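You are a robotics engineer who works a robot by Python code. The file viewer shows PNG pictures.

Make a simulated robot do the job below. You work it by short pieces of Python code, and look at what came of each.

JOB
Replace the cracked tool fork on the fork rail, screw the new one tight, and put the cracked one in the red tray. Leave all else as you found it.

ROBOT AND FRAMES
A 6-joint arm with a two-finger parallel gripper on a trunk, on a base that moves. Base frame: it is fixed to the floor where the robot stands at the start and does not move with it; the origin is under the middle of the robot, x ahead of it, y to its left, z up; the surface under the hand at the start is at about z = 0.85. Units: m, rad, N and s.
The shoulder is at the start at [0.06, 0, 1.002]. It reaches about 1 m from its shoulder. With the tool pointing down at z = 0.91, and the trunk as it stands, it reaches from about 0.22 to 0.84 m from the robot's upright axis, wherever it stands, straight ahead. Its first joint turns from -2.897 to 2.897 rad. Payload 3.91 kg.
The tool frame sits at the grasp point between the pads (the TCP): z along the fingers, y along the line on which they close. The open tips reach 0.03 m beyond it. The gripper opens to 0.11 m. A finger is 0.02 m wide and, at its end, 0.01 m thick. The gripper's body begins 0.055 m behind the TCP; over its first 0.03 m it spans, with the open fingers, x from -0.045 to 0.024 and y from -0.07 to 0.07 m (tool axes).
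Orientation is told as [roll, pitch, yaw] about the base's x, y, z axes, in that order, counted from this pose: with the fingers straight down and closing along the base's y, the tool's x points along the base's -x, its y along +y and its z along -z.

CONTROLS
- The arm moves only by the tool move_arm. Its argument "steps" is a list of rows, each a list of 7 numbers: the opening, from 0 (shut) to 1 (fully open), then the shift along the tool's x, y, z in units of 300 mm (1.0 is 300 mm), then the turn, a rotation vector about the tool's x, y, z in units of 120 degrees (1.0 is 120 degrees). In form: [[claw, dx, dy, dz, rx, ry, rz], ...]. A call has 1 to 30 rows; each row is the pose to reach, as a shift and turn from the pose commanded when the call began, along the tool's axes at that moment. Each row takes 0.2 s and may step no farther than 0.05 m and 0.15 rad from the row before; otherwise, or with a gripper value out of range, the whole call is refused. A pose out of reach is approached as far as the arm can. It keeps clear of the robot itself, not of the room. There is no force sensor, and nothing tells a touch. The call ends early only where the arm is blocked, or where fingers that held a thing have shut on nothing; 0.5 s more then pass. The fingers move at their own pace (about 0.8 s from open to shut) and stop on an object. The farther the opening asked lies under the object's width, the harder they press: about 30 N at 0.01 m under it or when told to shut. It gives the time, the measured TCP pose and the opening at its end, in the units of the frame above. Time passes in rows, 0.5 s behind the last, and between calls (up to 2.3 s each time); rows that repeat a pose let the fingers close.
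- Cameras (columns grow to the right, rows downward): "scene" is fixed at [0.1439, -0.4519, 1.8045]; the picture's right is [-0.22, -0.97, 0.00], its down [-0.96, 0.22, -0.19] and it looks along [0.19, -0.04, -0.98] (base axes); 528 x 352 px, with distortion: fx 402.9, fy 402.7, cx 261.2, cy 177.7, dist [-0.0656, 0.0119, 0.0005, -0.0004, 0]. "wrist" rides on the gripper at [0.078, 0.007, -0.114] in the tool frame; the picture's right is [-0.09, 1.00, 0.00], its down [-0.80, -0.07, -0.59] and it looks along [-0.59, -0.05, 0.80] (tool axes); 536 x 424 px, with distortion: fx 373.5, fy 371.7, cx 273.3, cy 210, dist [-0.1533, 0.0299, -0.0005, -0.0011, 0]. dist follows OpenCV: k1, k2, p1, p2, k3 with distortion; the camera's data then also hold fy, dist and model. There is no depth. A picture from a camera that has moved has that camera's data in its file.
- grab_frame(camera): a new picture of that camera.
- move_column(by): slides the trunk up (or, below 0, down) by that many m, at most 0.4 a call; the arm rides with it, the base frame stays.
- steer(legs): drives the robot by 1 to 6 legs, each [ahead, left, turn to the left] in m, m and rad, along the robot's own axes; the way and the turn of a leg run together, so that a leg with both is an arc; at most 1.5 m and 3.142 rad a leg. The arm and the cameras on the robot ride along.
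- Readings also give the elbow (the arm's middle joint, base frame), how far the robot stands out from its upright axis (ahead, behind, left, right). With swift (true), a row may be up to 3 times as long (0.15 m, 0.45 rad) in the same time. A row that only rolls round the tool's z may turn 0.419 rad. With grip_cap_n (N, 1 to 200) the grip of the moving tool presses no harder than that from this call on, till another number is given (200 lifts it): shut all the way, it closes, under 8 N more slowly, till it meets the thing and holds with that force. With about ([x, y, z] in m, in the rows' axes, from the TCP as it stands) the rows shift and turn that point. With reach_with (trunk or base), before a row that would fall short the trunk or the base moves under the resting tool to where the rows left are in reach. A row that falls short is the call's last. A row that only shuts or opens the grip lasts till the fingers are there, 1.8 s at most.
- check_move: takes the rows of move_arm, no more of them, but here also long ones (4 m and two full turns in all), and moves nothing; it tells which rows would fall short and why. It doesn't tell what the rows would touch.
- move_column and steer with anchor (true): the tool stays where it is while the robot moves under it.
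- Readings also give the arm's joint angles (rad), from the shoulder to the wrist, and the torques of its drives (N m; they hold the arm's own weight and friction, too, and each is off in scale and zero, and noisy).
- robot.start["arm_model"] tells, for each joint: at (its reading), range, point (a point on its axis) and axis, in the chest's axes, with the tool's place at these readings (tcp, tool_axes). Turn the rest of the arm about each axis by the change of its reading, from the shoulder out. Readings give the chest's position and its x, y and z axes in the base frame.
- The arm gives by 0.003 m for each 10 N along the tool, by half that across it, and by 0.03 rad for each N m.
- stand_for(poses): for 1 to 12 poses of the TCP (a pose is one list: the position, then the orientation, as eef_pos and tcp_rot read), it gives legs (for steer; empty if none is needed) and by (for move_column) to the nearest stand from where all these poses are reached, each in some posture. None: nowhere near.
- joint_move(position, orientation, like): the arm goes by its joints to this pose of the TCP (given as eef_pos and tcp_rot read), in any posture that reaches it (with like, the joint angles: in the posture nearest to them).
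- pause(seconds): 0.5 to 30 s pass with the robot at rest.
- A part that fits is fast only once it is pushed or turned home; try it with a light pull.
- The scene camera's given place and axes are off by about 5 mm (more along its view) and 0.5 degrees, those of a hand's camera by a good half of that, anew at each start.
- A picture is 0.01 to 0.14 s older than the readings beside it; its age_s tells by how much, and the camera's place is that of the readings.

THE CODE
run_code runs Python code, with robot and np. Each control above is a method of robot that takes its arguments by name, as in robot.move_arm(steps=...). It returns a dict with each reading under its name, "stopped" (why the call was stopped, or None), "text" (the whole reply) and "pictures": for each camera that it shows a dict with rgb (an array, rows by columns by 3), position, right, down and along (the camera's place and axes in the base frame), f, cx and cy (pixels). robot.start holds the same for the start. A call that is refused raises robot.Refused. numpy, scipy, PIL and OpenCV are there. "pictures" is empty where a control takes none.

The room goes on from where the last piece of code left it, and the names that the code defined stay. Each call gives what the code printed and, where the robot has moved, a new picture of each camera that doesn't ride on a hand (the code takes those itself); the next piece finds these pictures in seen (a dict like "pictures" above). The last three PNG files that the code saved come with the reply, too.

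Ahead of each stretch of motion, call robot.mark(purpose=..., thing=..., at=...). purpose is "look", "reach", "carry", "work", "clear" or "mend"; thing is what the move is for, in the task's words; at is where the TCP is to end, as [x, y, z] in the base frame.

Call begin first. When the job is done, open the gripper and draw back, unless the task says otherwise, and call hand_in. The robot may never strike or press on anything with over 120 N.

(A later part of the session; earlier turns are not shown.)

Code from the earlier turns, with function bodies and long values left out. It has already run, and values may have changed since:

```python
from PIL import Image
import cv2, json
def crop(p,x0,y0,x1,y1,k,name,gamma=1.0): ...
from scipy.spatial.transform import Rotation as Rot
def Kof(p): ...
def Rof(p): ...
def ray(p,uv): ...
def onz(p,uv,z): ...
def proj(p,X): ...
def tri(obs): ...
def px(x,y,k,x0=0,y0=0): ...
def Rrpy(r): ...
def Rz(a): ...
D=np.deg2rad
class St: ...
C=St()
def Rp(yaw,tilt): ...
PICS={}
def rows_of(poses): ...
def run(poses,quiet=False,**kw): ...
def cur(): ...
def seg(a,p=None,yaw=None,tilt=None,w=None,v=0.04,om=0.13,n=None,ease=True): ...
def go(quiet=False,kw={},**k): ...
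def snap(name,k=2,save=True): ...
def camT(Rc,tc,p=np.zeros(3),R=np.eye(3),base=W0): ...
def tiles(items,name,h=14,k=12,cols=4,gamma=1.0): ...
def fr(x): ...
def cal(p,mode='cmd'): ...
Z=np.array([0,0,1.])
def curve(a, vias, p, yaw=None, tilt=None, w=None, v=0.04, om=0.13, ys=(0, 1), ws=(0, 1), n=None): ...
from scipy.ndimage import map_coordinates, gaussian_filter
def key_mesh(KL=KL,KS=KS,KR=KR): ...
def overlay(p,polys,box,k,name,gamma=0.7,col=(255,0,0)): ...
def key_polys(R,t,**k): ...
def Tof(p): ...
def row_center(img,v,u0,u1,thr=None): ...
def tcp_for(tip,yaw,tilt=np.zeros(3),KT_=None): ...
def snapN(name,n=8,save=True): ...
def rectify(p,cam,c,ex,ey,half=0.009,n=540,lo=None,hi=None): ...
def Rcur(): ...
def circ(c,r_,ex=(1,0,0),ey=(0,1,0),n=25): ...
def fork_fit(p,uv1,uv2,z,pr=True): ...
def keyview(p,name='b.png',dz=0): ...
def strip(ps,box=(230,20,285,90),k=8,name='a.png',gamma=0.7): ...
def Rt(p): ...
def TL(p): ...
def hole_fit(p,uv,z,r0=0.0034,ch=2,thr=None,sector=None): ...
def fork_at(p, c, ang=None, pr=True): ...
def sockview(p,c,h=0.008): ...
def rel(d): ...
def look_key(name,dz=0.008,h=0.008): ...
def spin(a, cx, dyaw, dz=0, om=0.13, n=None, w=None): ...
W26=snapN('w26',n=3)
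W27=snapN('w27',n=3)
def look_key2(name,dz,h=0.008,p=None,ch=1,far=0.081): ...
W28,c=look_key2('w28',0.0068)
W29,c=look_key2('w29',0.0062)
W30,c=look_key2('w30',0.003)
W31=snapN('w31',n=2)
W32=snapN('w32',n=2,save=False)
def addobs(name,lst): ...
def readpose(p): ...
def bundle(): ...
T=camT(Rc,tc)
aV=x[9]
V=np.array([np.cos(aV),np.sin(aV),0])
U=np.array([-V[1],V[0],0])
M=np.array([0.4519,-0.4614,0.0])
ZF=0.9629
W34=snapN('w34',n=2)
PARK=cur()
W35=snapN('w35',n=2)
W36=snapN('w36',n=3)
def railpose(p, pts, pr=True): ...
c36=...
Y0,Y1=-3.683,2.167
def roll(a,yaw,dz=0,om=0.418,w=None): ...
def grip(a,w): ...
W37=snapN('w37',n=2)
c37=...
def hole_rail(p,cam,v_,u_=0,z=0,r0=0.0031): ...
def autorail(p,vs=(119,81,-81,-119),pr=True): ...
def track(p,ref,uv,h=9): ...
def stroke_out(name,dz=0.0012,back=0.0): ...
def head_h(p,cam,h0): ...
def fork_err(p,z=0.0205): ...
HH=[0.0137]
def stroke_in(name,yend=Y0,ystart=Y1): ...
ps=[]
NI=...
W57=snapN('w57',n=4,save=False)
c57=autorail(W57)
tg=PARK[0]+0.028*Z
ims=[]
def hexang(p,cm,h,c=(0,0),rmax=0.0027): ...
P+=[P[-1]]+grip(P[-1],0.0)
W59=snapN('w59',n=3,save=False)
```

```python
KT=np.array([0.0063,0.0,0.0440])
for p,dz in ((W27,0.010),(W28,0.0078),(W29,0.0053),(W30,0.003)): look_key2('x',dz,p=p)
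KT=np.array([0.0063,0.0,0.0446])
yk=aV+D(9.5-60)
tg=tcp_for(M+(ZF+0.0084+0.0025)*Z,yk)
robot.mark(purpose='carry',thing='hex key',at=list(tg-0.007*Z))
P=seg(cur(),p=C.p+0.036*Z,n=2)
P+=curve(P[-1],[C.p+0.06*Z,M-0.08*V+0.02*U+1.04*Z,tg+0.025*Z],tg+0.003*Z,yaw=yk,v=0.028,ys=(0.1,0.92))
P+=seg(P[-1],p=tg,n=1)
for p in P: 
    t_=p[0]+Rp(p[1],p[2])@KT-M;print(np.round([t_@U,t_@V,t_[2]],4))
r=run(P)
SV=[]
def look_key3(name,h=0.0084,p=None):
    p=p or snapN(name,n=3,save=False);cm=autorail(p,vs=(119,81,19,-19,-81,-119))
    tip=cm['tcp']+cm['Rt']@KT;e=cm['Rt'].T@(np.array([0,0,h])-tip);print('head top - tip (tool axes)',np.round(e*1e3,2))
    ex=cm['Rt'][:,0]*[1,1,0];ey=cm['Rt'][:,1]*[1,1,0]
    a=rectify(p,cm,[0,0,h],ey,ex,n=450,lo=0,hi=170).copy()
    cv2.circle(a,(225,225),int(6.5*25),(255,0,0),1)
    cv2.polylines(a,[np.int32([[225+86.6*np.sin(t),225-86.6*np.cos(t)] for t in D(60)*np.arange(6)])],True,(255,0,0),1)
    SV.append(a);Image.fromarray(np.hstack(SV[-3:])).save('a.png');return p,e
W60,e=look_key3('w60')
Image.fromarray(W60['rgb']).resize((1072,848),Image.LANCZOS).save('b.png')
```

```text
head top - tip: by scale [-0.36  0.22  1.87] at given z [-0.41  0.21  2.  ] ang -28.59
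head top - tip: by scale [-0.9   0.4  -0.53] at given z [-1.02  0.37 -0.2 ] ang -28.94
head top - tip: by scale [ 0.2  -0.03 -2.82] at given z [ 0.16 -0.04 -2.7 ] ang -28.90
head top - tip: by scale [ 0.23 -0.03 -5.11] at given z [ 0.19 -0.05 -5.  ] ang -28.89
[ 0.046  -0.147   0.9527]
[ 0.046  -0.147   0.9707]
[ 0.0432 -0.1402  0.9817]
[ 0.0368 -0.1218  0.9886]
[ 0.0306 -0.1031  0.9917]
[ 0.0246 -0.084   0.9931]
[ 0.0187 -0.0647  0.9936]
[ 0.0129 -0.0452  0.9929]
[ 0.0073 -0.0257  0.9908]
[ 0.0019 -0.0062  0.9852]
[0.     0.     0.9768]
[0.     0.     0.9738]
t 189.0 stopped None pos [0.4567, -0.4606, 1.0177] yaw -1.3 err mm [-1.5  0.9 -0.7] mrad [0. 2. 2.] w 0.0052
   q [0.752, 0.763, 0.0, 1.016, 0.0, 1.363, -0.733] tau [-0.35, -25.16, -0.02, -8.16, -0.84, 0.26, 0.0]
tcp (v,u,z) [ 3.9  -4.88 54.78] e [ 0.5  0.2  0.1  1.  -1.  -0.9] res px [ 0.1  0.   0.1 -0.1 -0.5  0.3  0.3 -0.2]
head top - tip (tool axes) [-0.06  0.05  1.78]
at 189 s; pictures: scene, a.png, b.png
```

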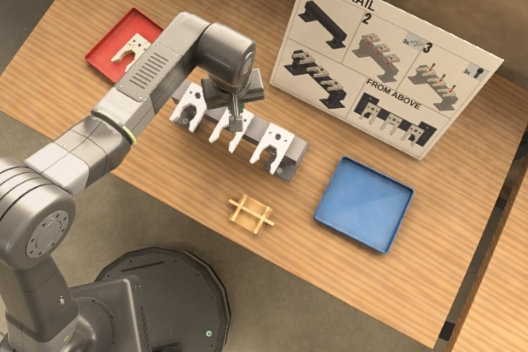

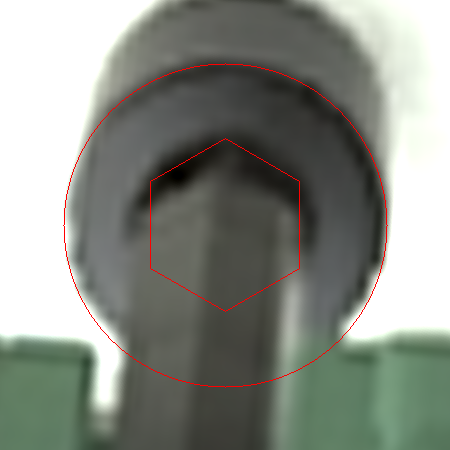

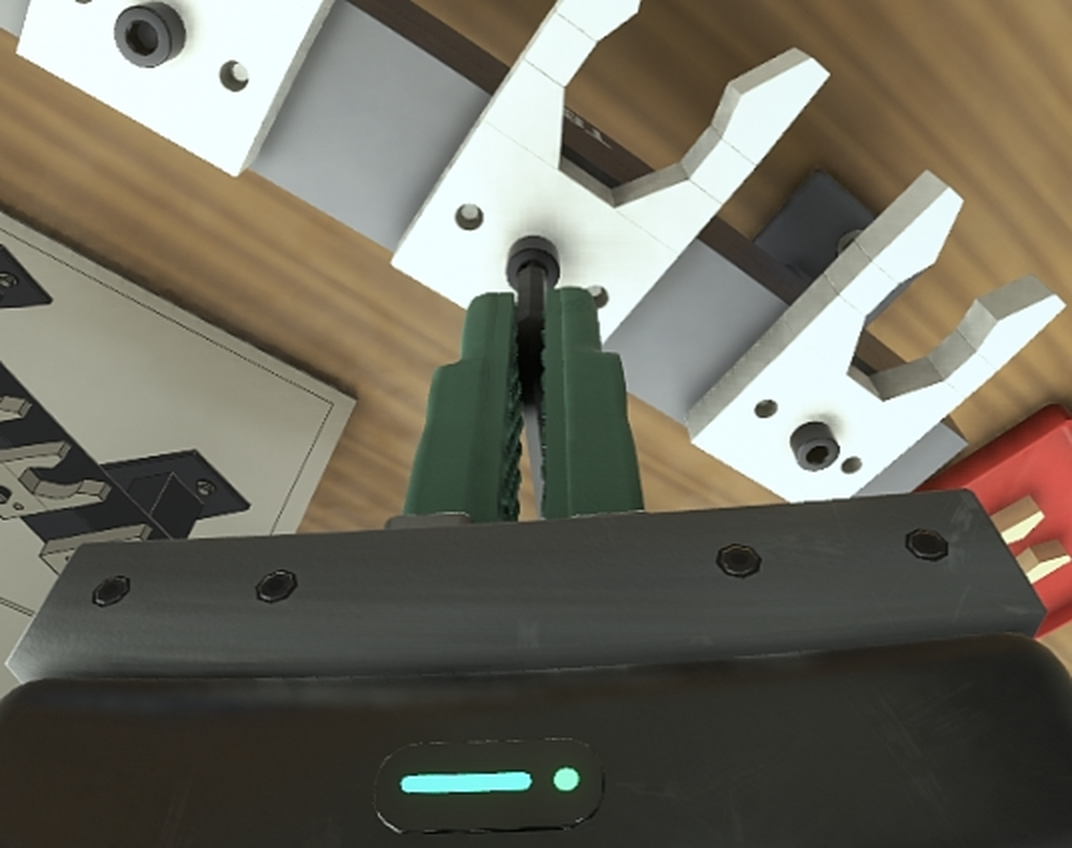

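```python
robot.mark(purpose='work',thing='screw of the new fork',at=list(C.p-0.007*Z))
r=go(p=rel([0,0.1,3.8]),n=4)
W61,e=look_key3('w61')
```

```text
t 189.9 stopped None pos [0.4575, -0.4595, 1.0137] yaw -1.3 err mm [-0.7  1.9 -0.9] mrad [0. 2. 2.] w 0.0052
   q [0.75, 0.764, 0.0, 1.021, 0.0, 1.356, -0.731] tau [-1.38, -23.11, -0.28, -7.7, -0.93, 0.05, 0.04]
tcp (v,u,z) [ 3.77 -4.64 52.3 ] e [-0.1 -0.8  0.7  0.8 -0.8 -0.2] res px [ 0.2 -0.1  0.1  0.1 -0.6  0.3  0.3 -0.3]
head top - tip (tool axes) [-0.36  0.01 -0.7 ]
at 190 s; pictures: scene, a.png
```

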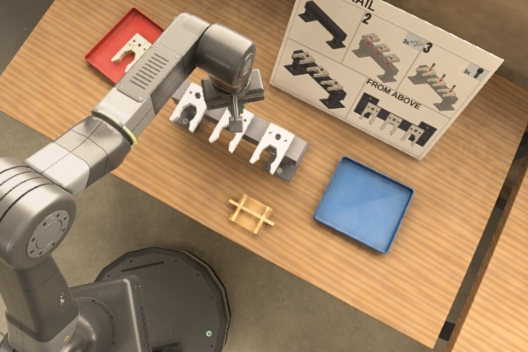

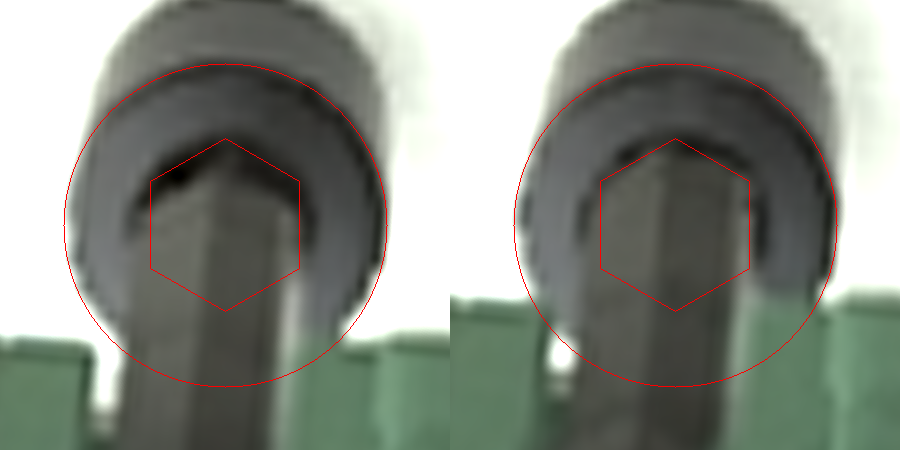

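```python
cx=(0.0062,0.0)
r=run(spin(cur(),cx,D(3),dz=-0.002,n=3))
W62,e=look_key3('w62')
```

```text
t 190.7 stopped None pos [0.4587, -0.46, 1.0128] yaw 1.7 err mm [0.5 1.1 0.2] mrad [ 2.  7. -6.] w 0.0052
   q [0.749, 0.768, 0.0, 1.021, -0.003, 1.356, -0.773] tau [-0.85, -22.23, 0.33, -7.79, -0.81, 0.29, -0.02]
tcp (v,u,z) [ 4.08 -4.75 50.38] e [-0.9 -0.6  0.3  1.8 -1.4 -5.1] res px [-0.   0.2  0.   0.1 -0.4  0.3  0.4 -0.5]
head top - tip (tool axes) [-0.25 -0.02 -2.59]
at 191 s; pictures: scene, a.png
```

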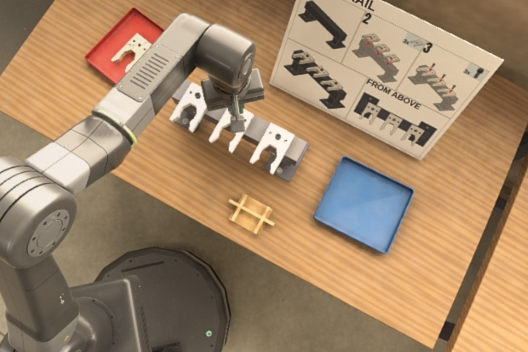

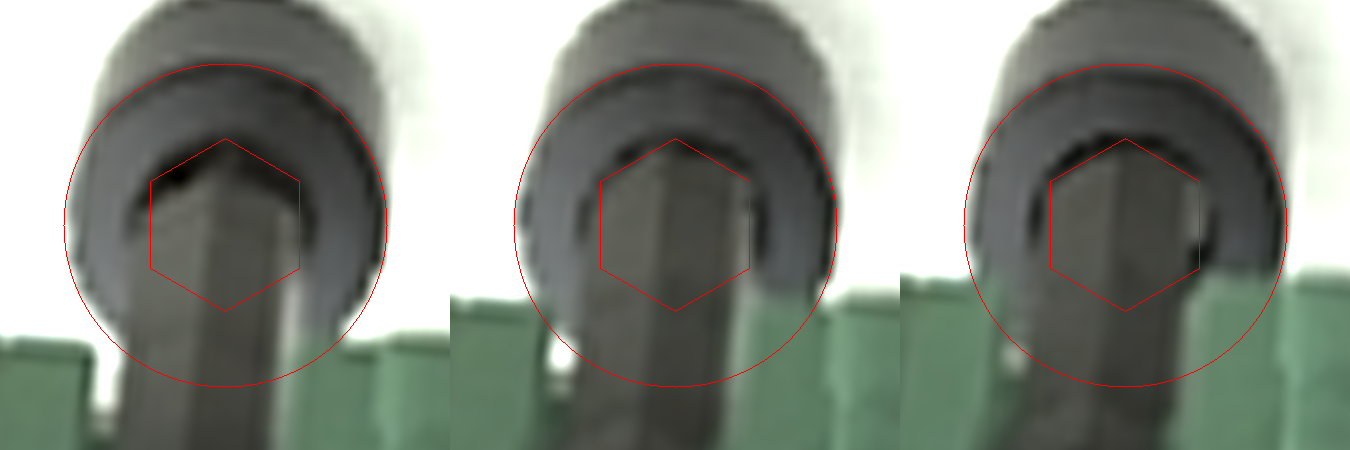

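```python
P=seg(cur(),p=rel([0,0,3.2]),n=2);P+=spin(P[-1],cx,D(-32),dz=-0.0001)
r=run(P)
W63,e=look_key3('w63')
def yawerr(r): return Rot.from_matrix(Rrpy(r['tcp_rot'])@Rcur().T).as_rotvec()[2]
def loaded(r): return r['stopped'] or abs(r['joint torques'][6])>0.22 or r['width']>0.0057 or abs(yawerr(r))>0.012
if e[2]<-0.0042 and not loaded(r):
    for i in range(10):
        r=run(spin(cur(),cx,D(-15),dz=-0.00005,n=2))
        if loaded(r): break
W64=snapN('w64',n=2)
```

```text
t 192.5 stopped None pos [0.4567, -0.4644, 1.0103] yaw -30.3 err mm [-0.7  0.   1. ] mrad [ 5.  2. -0.] w 0.0052
   q [0.756, 0.775, 0.0, 1.016, 0.003, 1.354, -0.229] tau [0.16, -20.79, 0.33, -7.85, -0.82, -0.04, -0.01]
tcp (v,u,z) [ 1.04 -6.08 47.65] e [ 0.   1.2 -0.2 -0.2  0.5  8.7] res px [ 0.3 -0.4  0.2 -0.3 -0.4 -0.  -0.1  0.5  0.1  0.   0.1  0. ]
head top - tip (tool axes) [-0.26  0.02 -5.33]
t 193.2 stopped None pos [0.4552, -0.4651, 1.0103] yaw -45.3 err mm [-1.2  0.6  1.1] mrad [ 5. -4.  6.] w 0.0052
   q [0.761, 0.775, 0.0, 1.016, 0.007, 1.351, 0.023] tau [0.59, -20.41, 0.12, -7.13, -0.98, -0.23, 0.08]
t 193.9 stopped None pos [0.4533, -0.4657, 1.0113] yaw -60.3 err mm [-1.8  1.   2.1] mrad [ 8. -0.  0.] w 0.0052
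   q [0.763, 0.777, 0.0, 1.011, 0.005, 1.358, 0.286] tau [0.15, -20.93, 0.06, -7.84, -0.83, -0.27, 0.04]
t 194.6 stopped None pos [0.4524, -0.4662, 1.0109] yaw -75.3 err mm [-1.2  1.1  1.8] mrad [10.  2.  3.] w 0.0052
   q [0.764, 0.777, 0.0, 1.012, 0.003, 1.36, 0.545] tau [0.12, -21.13, 0.45, -7.11, -1.02, -0.36, 0.05]
t 195.3 stopped None pos [0.4514, -0.4675, 1.01] yaw -90.3 err mm [-0.6  0.   0.9] mrad [ 2. -3.  4.] w 0.0052
   q [0.768, 0.771, 0.0, 1.023, 0.005, 1.347, 0.805] tau [0.34, -21.06, -0.31, -6.36, -1.29, -0.01, -0.04]
t 196.0 stopped None pos [0.4494, -0.4662, 1.0105] yaw -105.3 err mm [-1.   1.1  1.5] mrad [ 8. -5.  5.] w 0.0052
   q [0.77, 0.77, 0.0, 1.025, 0.009, 1.347, 1.063] tau [0.94, -20.83, 0.05, -7.13, -1.03, 0.06, 0.03]
t 196.7 stopped None pos [0.4482, -0.465, 1.0102] yaw -120.3 err mm [-0.7  1.7  1.2] mrad [ 5. -7.  1.] w 0.0052
   q [0.771, 0.766, 0.0, 1.031, 0.009, 1.344, 1.325] tau [0.99, -21.71, 0.22, -6.82, -1.31, -0.15, 0.01]
t 197.4 stopped None pos [0.4467, -0.4642, 1.011] yaw -135.3 err mm [-0.9  1.5  2.1] mrad [2. 2. 9.] w 0.0052
   q [0.768, 0.763, 0.0, 1.037, 0.0, 1.344, 1.585] tau [1.83, -20.43, 0.16, -7.11, -1.08, 0.14, 0.06]
t 198.2 stopped None pos [0.4458, -0.4633, 1.0107] yaw -150.3 err mm [-0.8  1.1  1.8] mrad [ 2.  0. 15.] w 0.0053
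   q [0.768, 0.759, 0.0, 1.044, 0.0, 1.339, 1.841] tau [1.32, -20.92, 0.08, -6.4, -0.83, 0.21, 0.44]
at 198 s; pictures: scene, a.png, w64.png
```

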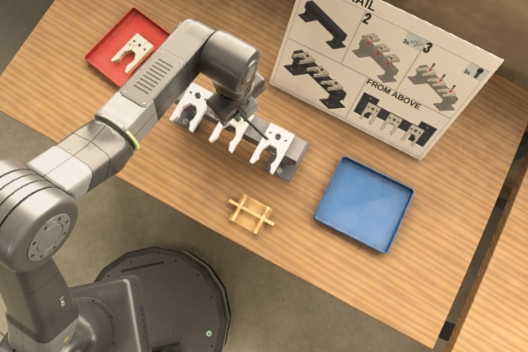

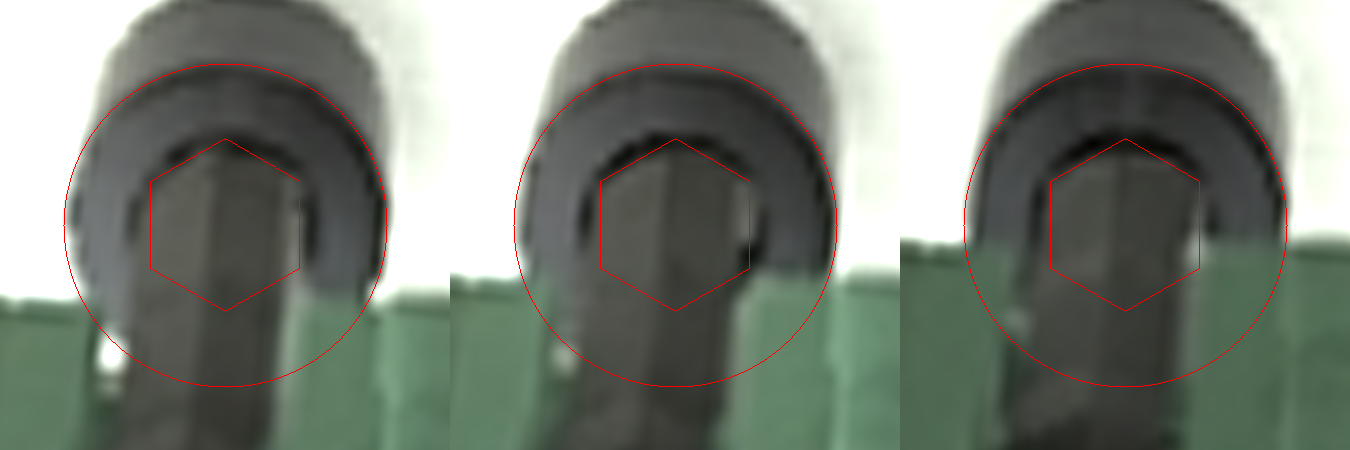

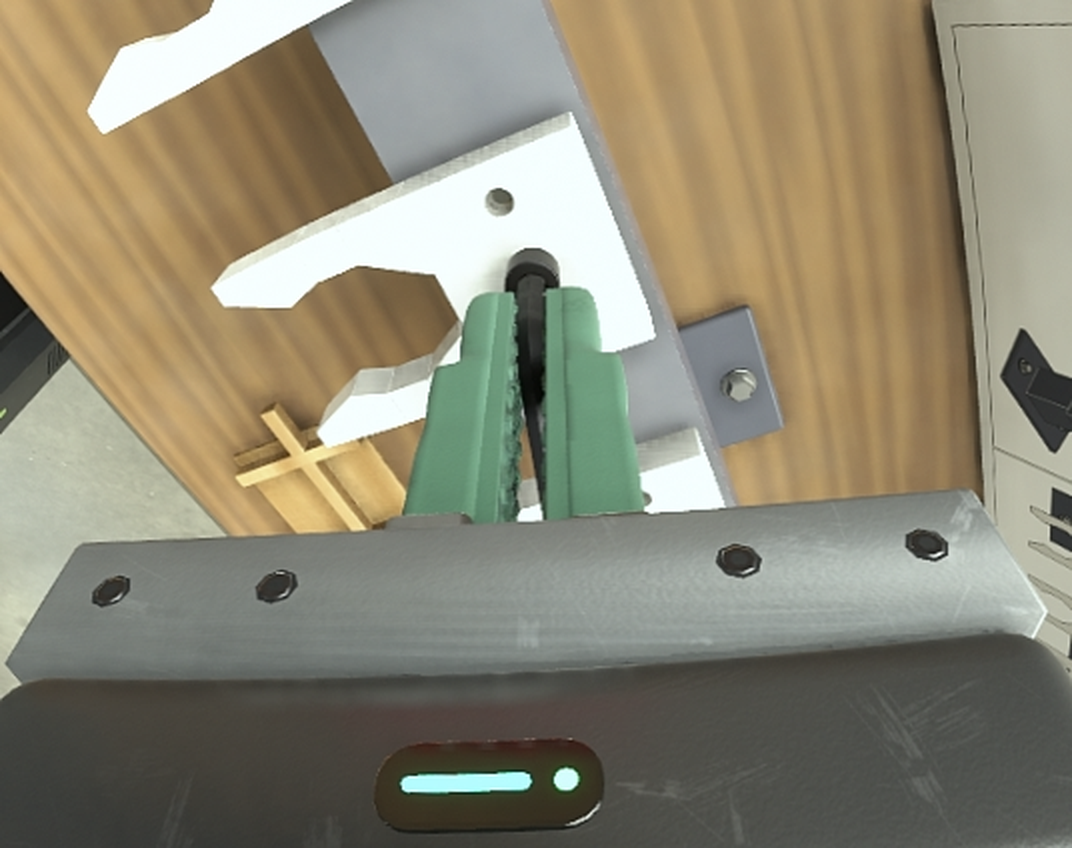

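```python
r=run(spin(cur(),cx,D(-5),n=2))
W65=snapN('w65',n=2,save=False)
strip([W63,W64,W65],box=(235,110,300,265),k=6,gamma=0.5)
```

```text
t 199.0 stopped None pos [0.4457, -0.463, 1.0107] yaw -155.3 err mm [-0.7  0.9  1.8] mrad [ 3.  5. 14.] w 0.0057
   q [0.766, 0.761, 0.0, 1.042, 0.0, 1.344, 1.929] tau [1.58, -21.12, 0.57, -6.13, -1.27, -0.04, 0.5]
at 199 s; pictures: scene, a.png
```

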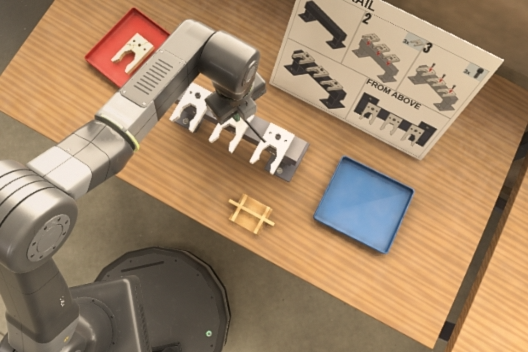

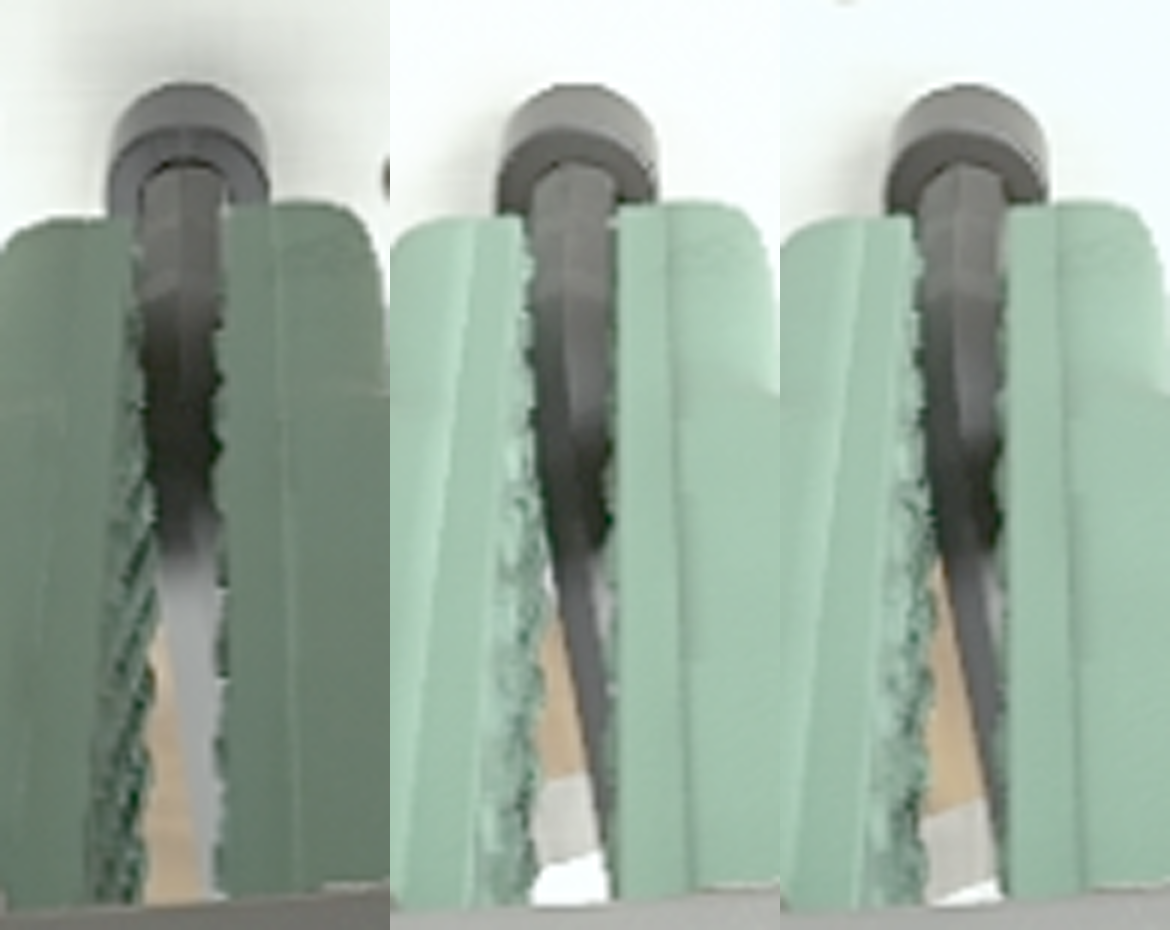

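```python
r=run(spin(cur(),cx,D(-5),n=2))
W66=snapN('w66',n=2,save=False)
strip([W64,W65,W66],box=(235,110,300,265),k=6,gamma=0.5)
def keyyaw(p):
    out=[]
    for v in (228,234,252):
        g=p['img'][v,:,0];i0=258+np.argmax(g[258:270]);th=(g[i0]+40)/2
        i=i0+np.argmax(g[i0:]<th);u=i-1+(g[i-1]-th)/(g[i-1]-g[i]);X=onz(T,(u,v),0.0115)
        out.append(np.rad2deg(np.arctan2(X[1]+0.0029,0.0063-X[0])))
    return np.round(out,1)
for p in (W30,W31,W32,W64,W65,W66): print(round(np.rad2deg(p['cmd'][1]),1),keyyaw(p))
```

```text
t 199.6 stopped None pos [0.4463, -0.4628, 1.0117] yaw -160.3 err mm [0.1 0.6 2.8] mrad [ 4.  4. 17.] w 0.0058
   q [0.768, 0.759, 0.0, 1.044, 0.002, 1.342, 2.012] tau [2.11, -21.35, -0.29, -5.75, -1.0, 0.07, 0.5]
-159.5 [-0.7 -0.6 -0.7]
-145.5 [-0.8 -0.7 -0.7]
-133.5 [-0.8 -0.8 -0.7]
-150.3 [1.  1.2 1.6]
-155.3 [1.5 1.6 1.8]
-160.3 [2.  2.2 2. ]
at 200 s; pictures: scene, a.png
```

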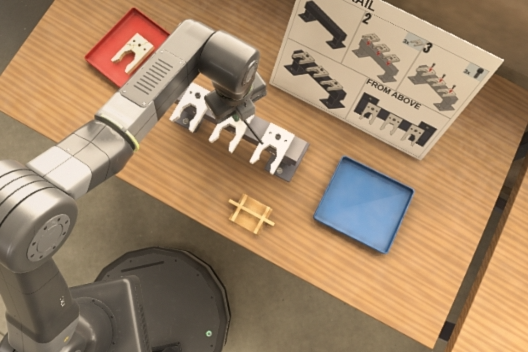

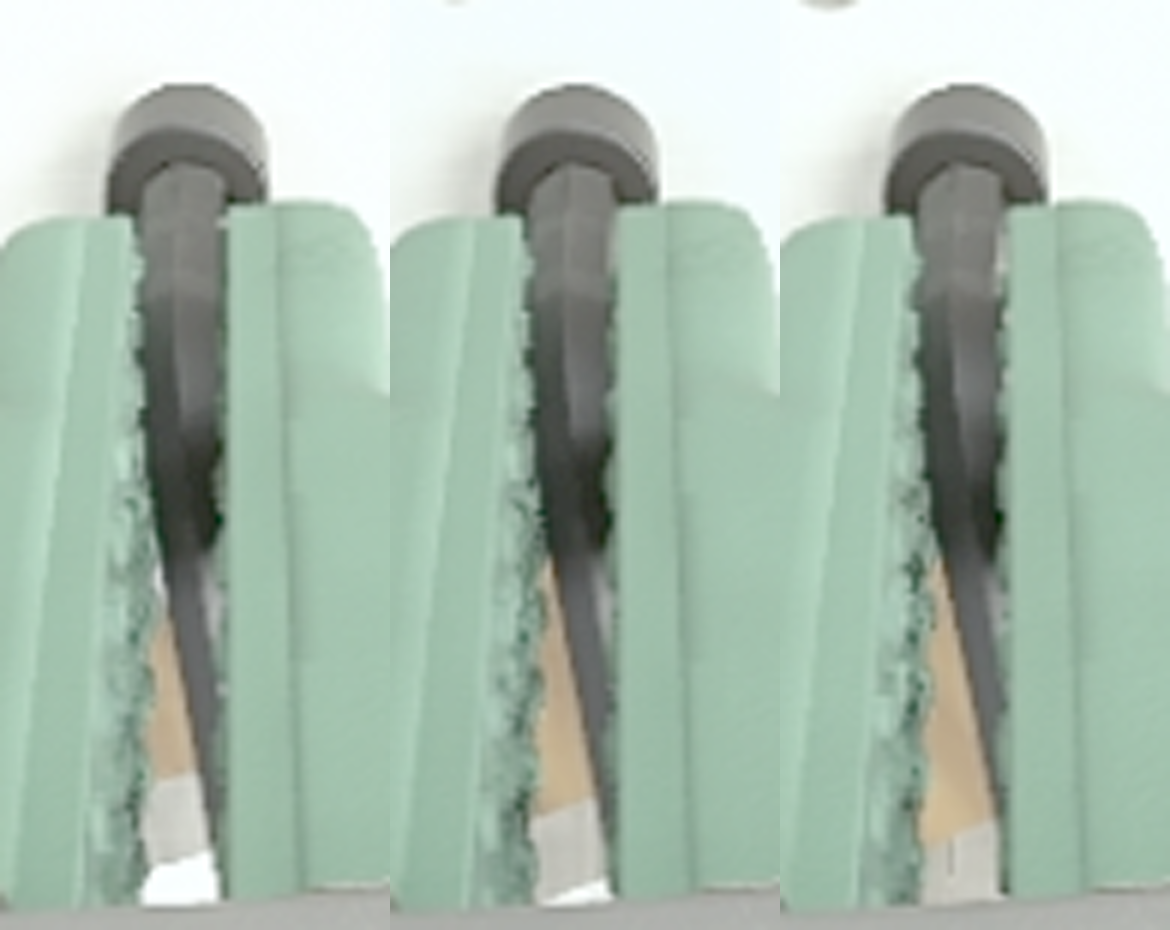

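```python
def tighten(deg,name):
    r=run(spin(cur(),cx,D(-deg),n=2));p=snapN(name,n=3,save=False);q=r['joint angles']
    print('wrist lag mrad %.1f'%((-C.yaw-q[0]-q[6]-q[4]*np.cos(q[5]))*1e3),'key in pads',keyyaw(p));return p
W67=tighten(5,'w67')
strip([W64,W66,W67],box=(245,118,287,160),k=11,gamma=0.5)
```

```text
t 200.3 stopped None pos [0.4461, -0.4626, 1.0117] yaw -165.3 err mm [0.1 0.3 2.8] mrad [ 9.  0. 24.] w 0.0063
   q [0.768, 0.759, 0.0, 1.044, 0.003, 1.344, 2.091] tau [1.47, -21.09, 0.27, -6.66, -0.97, 0.07, 0.59]
wrist lag mrad 25.0 key in pads [2.9 3.1 2.4]
at 200 s; pictures: scene, a.png
```

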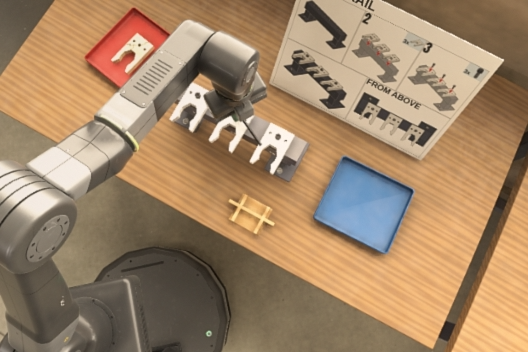

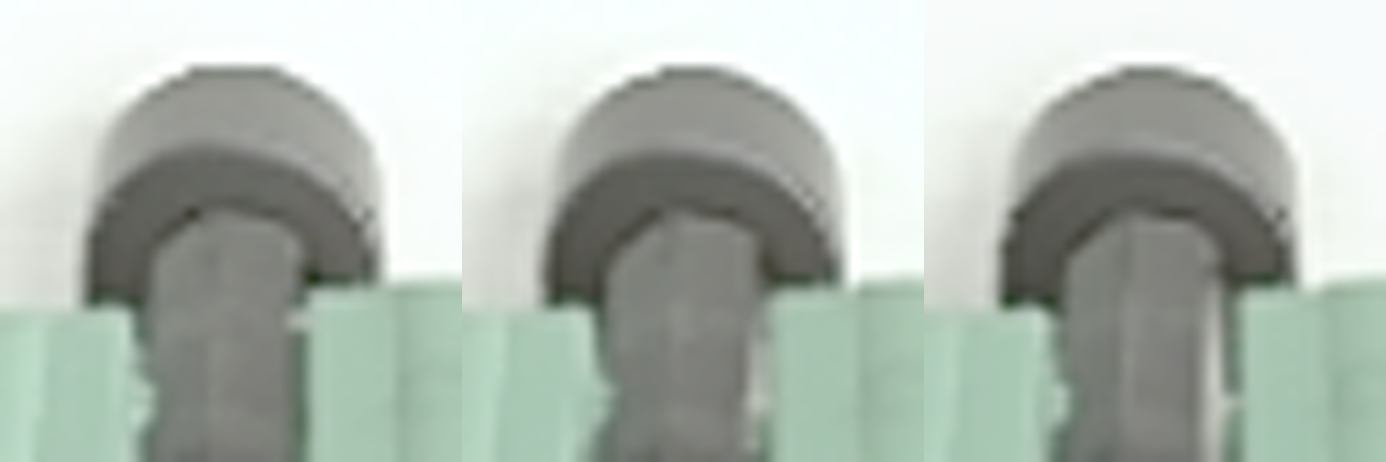

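```python
W68=tighten(6,'w68')
strip([W66,W67,W68],box=(235,110,300,265),k=6,gamma=0.5)
```

```text
t 201.0 stopped None pos [0.4462, -0.4625, 1.0116] yaw -171.3 err mm [ 0.3 -0.3  2.7] mrad [ 7.  6. 21.] w 0.0075
   q [0.766, 0.759, 0.0, 1.044, 0.002, 1.347, 2.203] tau [0.84, -21.28, 0.22, -6.29, -0.58, 0.41, 0.6]
wrist lag mrad 20.0 key in pads [ 5.6  6.  -2.2]
at 201 s; pictures: scene, a.png
```

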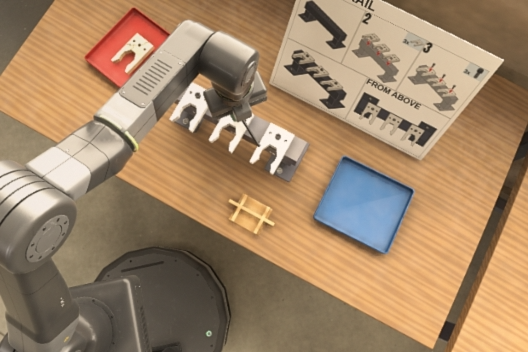

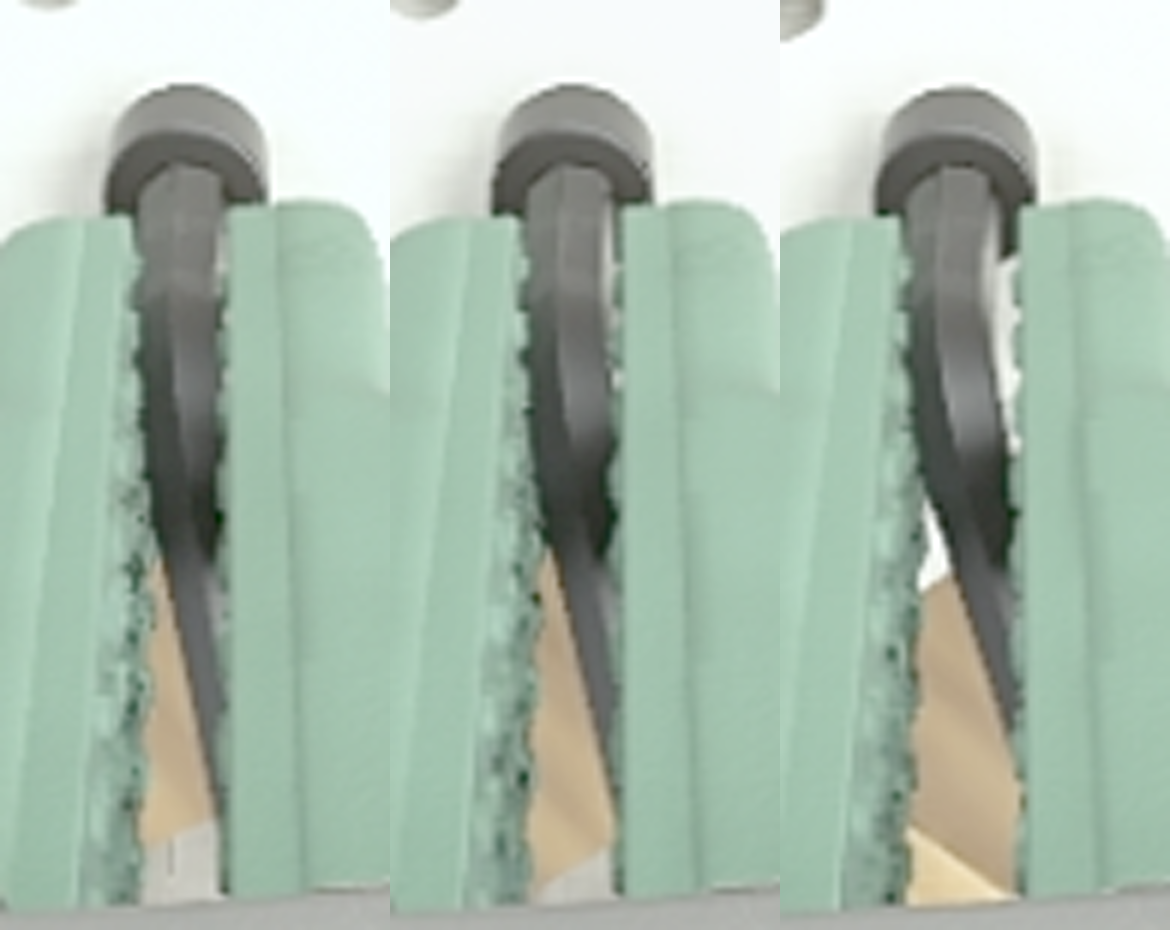

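```python
W69=tighten(-10,'w69')
strip([W63,W68,W69],box=(235,110,300,265),k=6,gamma=0.5)
```

```text
t 201.8 stopped None pos [0.4454, -0.4613, 1.0111] yaw -161.3 err mm [-0.7  2.   2.2] mrad [ 1. -3. -0.] w 0.0054
   q [0.768, 0.756, 0.0, 1.051, 0.002, 1.333, 2.047] tau [1.88, -19.97, 0.34, -6.11, -1.13, 0.33, 0.09]
wrist lag mrad -0.6 key in pads [0.5 0.5 0.6]
at 202 s; pictures: scene, a.png
```

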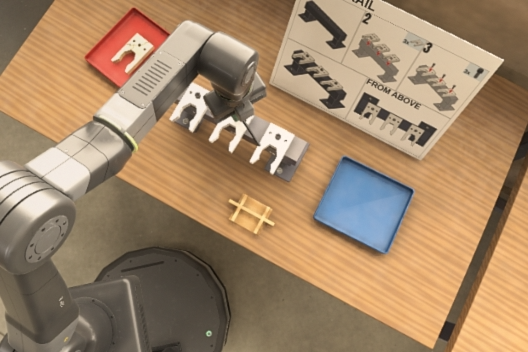

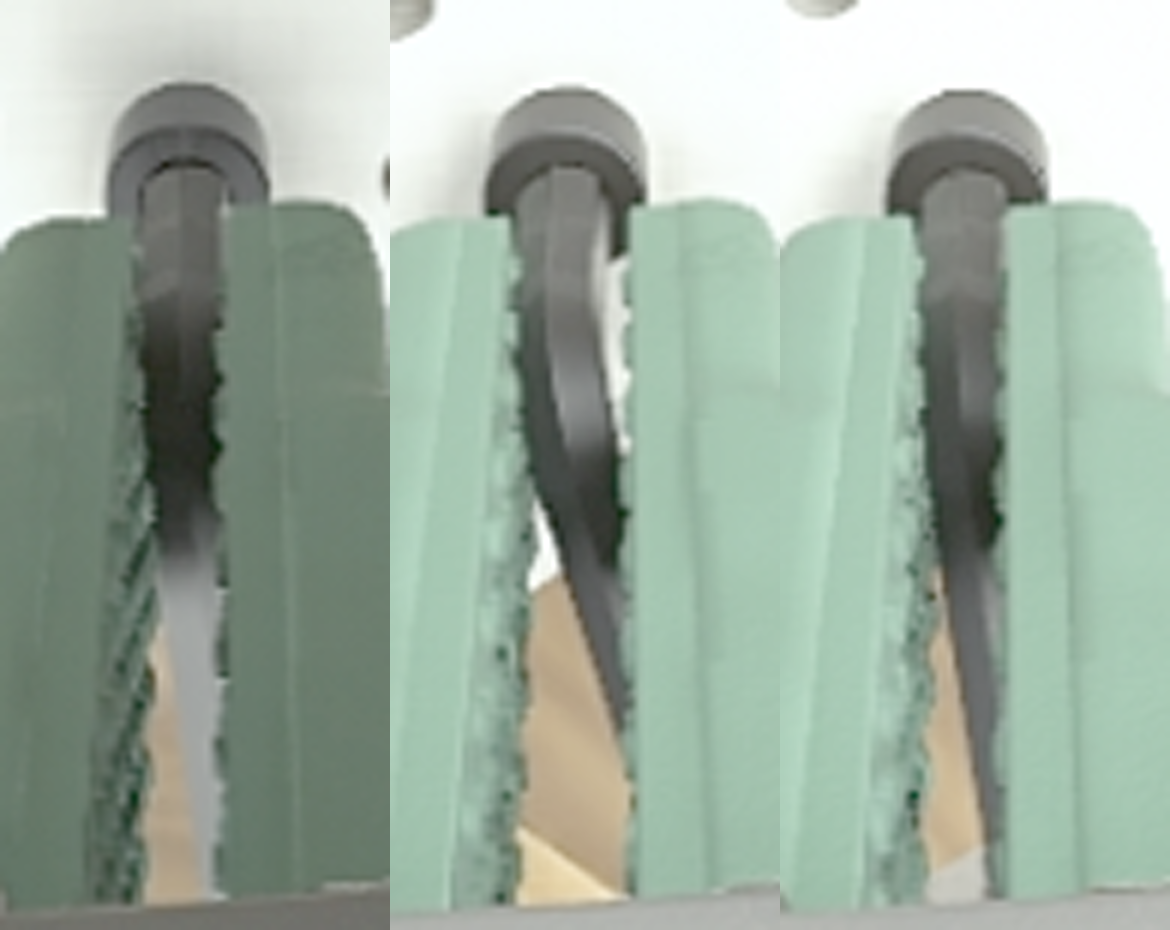

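```python
tg=rel([-41,0,-11.0])
robot.mark(purpose='reach',thing='hex key',at=list(tg))
P=[(rel([0,0,-1.6]),C.yaw+D(1.0),C.tilt,0.0)];P+=grip(P[-1],0.014)
P+=seg(P[-1],p=tg,n=3)
r=run(P)
W70=snapN('w70',n=3)
c=fork_at(W70,[0.047,0,0.057]);print(c)
overlay(Tof(W70),key_polys(np.eye(3),[c[0],c[1],c[2]-0.003-0.0315],KS=0.0315),(205,0,325,265),4,'b.png')
```

```text
t 203.7 stopped None pos [0.4062, -0.4766, 1.0188] yaw -160.3 err mm [-1.1 -0.2 -1.1] mrad [-4. -4.  1.] w 0.0144
   q [0.831, 0.716, 0.0, 1.096, 0.0, 1.326, 1.965] tau [-0.73, -23.03, 0.2, -8.72, -0.91, 0.3, 0.09]
fork at z given [48.02  0.28 57.  ] by scale [48.15  0.32 56.35] r [3.57 3.59] ang -29.04
[0.0482 0.0003 0.0564]
at 204 s; pictures: scene, w70.png, b.png
```

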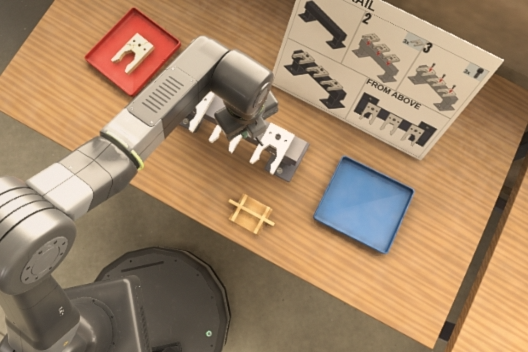

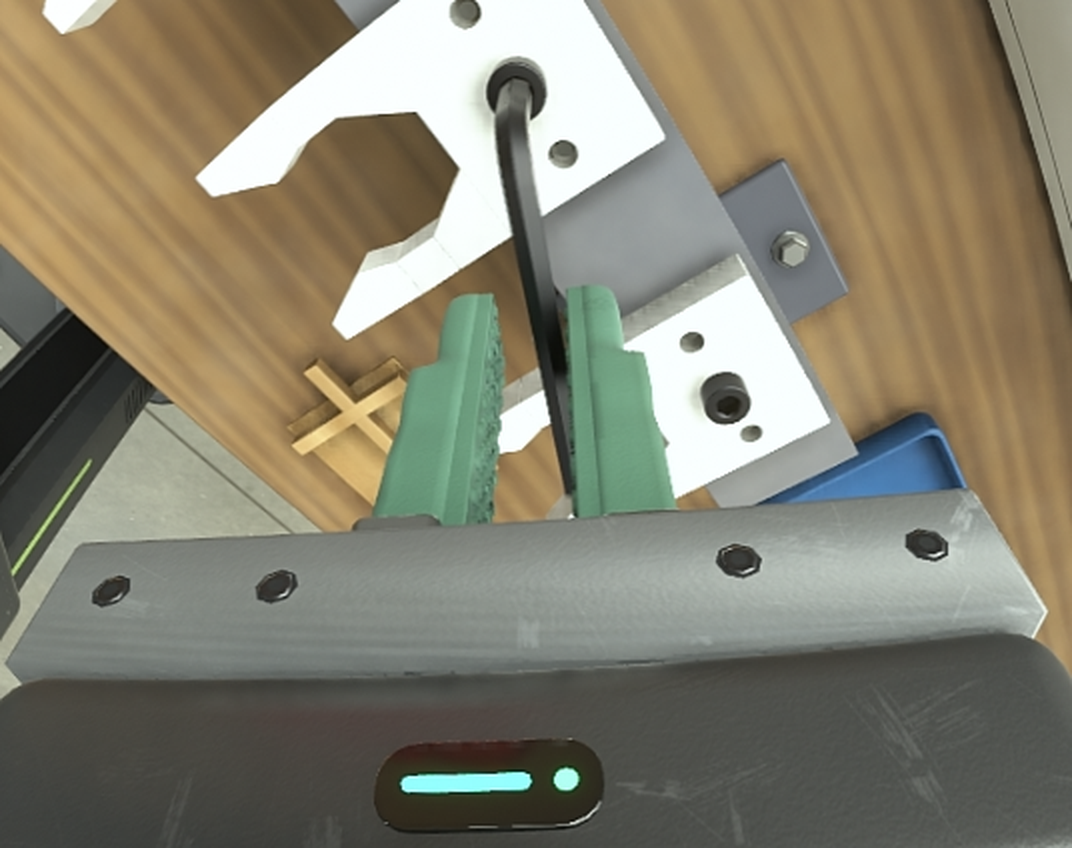

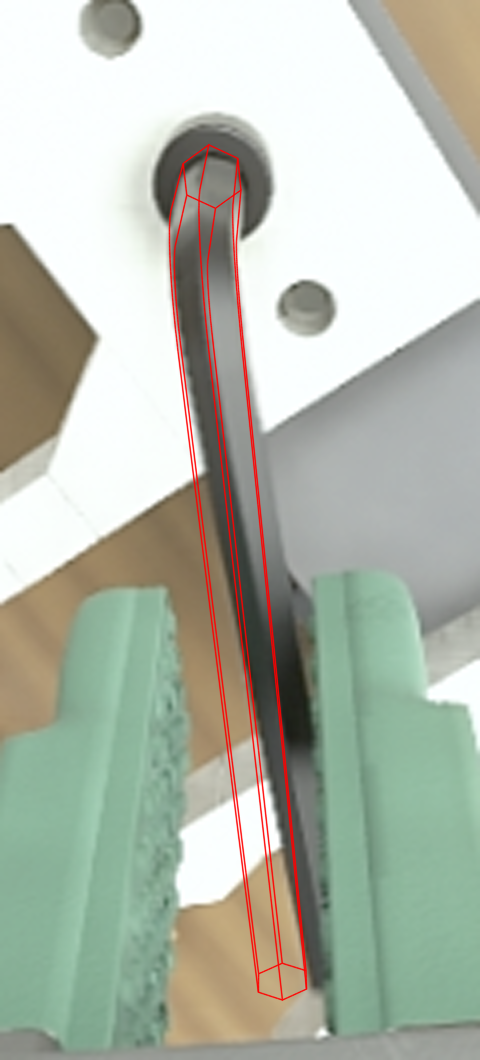

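```python
AM=robot.start['arm_model']
def fk(q):
    R_=np.eye(3);t_=np.zeros(3);ax=[];pt=[]
    for i in range(7):
        a=np.array(AM['axis'][i]);p_=np.array(AM['point'][i]);ax.append(R_@a);pt.append(R_@p_+t_)
        if np.linalg.norm(a)>0:
            Ri=Rot.from_rotvec(a/np.linalg.norm(a)*(q[i]-AM['at'][i])).as_matrix();t_=t_+R_@(p_-Ri@p_);R_=R_@Ri
    return np.array(ax),np.array(pt),R_@np.array(AM['tcp'])+t_
TAU0=np.array([-0.6,-23.2,0.1,-8.4,-0.9,0.27,0.03])
def wrench(r):
    ax,pt,e_=fk(r['joint angles']);J=np.hstack([np.cross(ax,e_-pt),ax]);sg=np.array([.5,.6,9,.4,.12,.1,.055])
    A=np.vstack([J/sg[:,None],np.diag([0,0,0,1/.15,1/.15,0])]);w_=np.linalg.lstsq(A,np.r_[(np.array(r['joint torques'])-TAU0)/sg,np.zeros(6)],rcond=None)[0]
    arm=-Rp(C.yaw,np.zeros(3))@np.array([cx[0],cx[1],0]);return w_,-(np.cross(arm,w_[:3])[2]+w_[5])
cx=(0.048,0.0003)
robot.mark(purpose='work',thing='screw of the new fork',at=list(spin(cur(),cx,D(-15))[-1][0]))
def lever(deg,name,pre=[]):
    a=pre[-1] if pre else cur()
    r=run(pre+spin(a,cx,D(-deg),n=2));p=snapN(name,n=2,save=False);w_,tq=wrench(r);print('F',np.round(w_[:3],1),'torque on screw %.2f'%tq)
    fork_at(p,[0.048,0,0.0565]);return p,tq
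W71,tq=lever(4,'w71',pre=grip(cur(),0.0))
strip([W70,W71],box=(215,0,305,265),k=4,gamma=0.7)
```

```text
t 204.8 stopped None pos [0.4056, -0.4754, 1.0208] yaw -164.3 err mm [-0.7 -2.1  0.9] mrad [-1. -0. 20.] w 0.0049
   q [0.829, 0.71, 0.0, 1.1, -0.002, 1.328, 2.021] tau [0.04, -22.04, 0.31, -6.02, -0.39, 1.06, 0.39]
F [-2.5  3.3 -2.7] torque on screw 0.55
fork at z given [47.96 -1.2  56.5 ] by scale [47.91 -1.22 56.79] r [3.6  3.58] ang -31.08
at 205 s; pictures: scene, a.png
```

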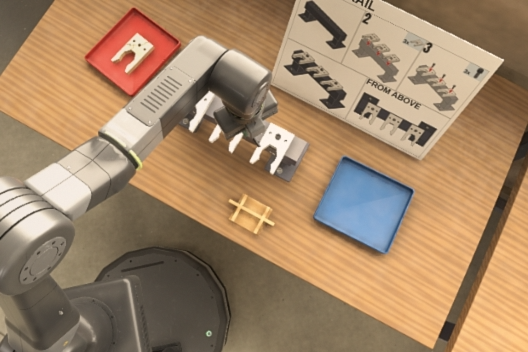

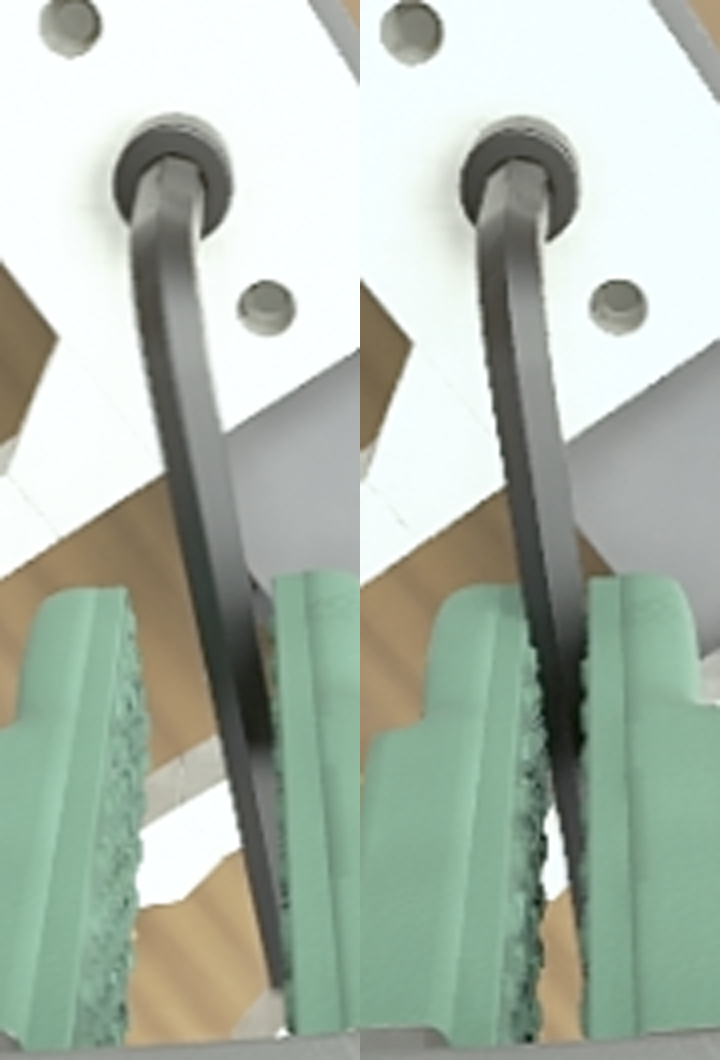

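```python
W72,tq=lever(5,'w72')
if tq<0.9: W73,tq=lever(5,'w73')
strip([W71,W72,PICS.get('w73',W72)],box=(215,0,305,265),k=4,gamma=0.7)
```

```text
t 205.5 stopped None pos [0.4056, -0.4711, 1.0206] yaw -169.3 err mm [ 0.2 -1.9  0.7] mrad [-4.  3. 18.] w 0.005
   q [0.824, 0.703, 0.0, 1.112, -0.005, 1.325, 2.114] tau [-0.84, -21.87, -0.34, -5.3, -0.34, 1.21, 0.38]
F [-2.4  4.5 -3.3] torque on screw 0.58
fork at z given [47.8  -1.45 56.5 ] by scale [47.7  -1.48 56.99] r [3.59 3.6 ] ang -36.52
t 206.2 stopped None pos [0.4053, -0.4667, 1.0203] yaw -174.3 err mm [ 0.5 -1.7  0.4] mrad [-2.  4. 16.] w 0.0053
   q [0.819, 0.696, 0.0, 1.124, -0.007, 1.319, 2.208] tau [-0.58, -19.59, 0.31, -5.15, 0.36, 1.28, 0.63]
F [-1.4  5.  -5.9] torque on screw 0.85
fork at z given [47.66 -1.79 56.5 ] by scale [47.47 -1.85 57.42] r [3.53 3.6 ] ang -42.14
at 206 s; pictures: scene, a.png
```

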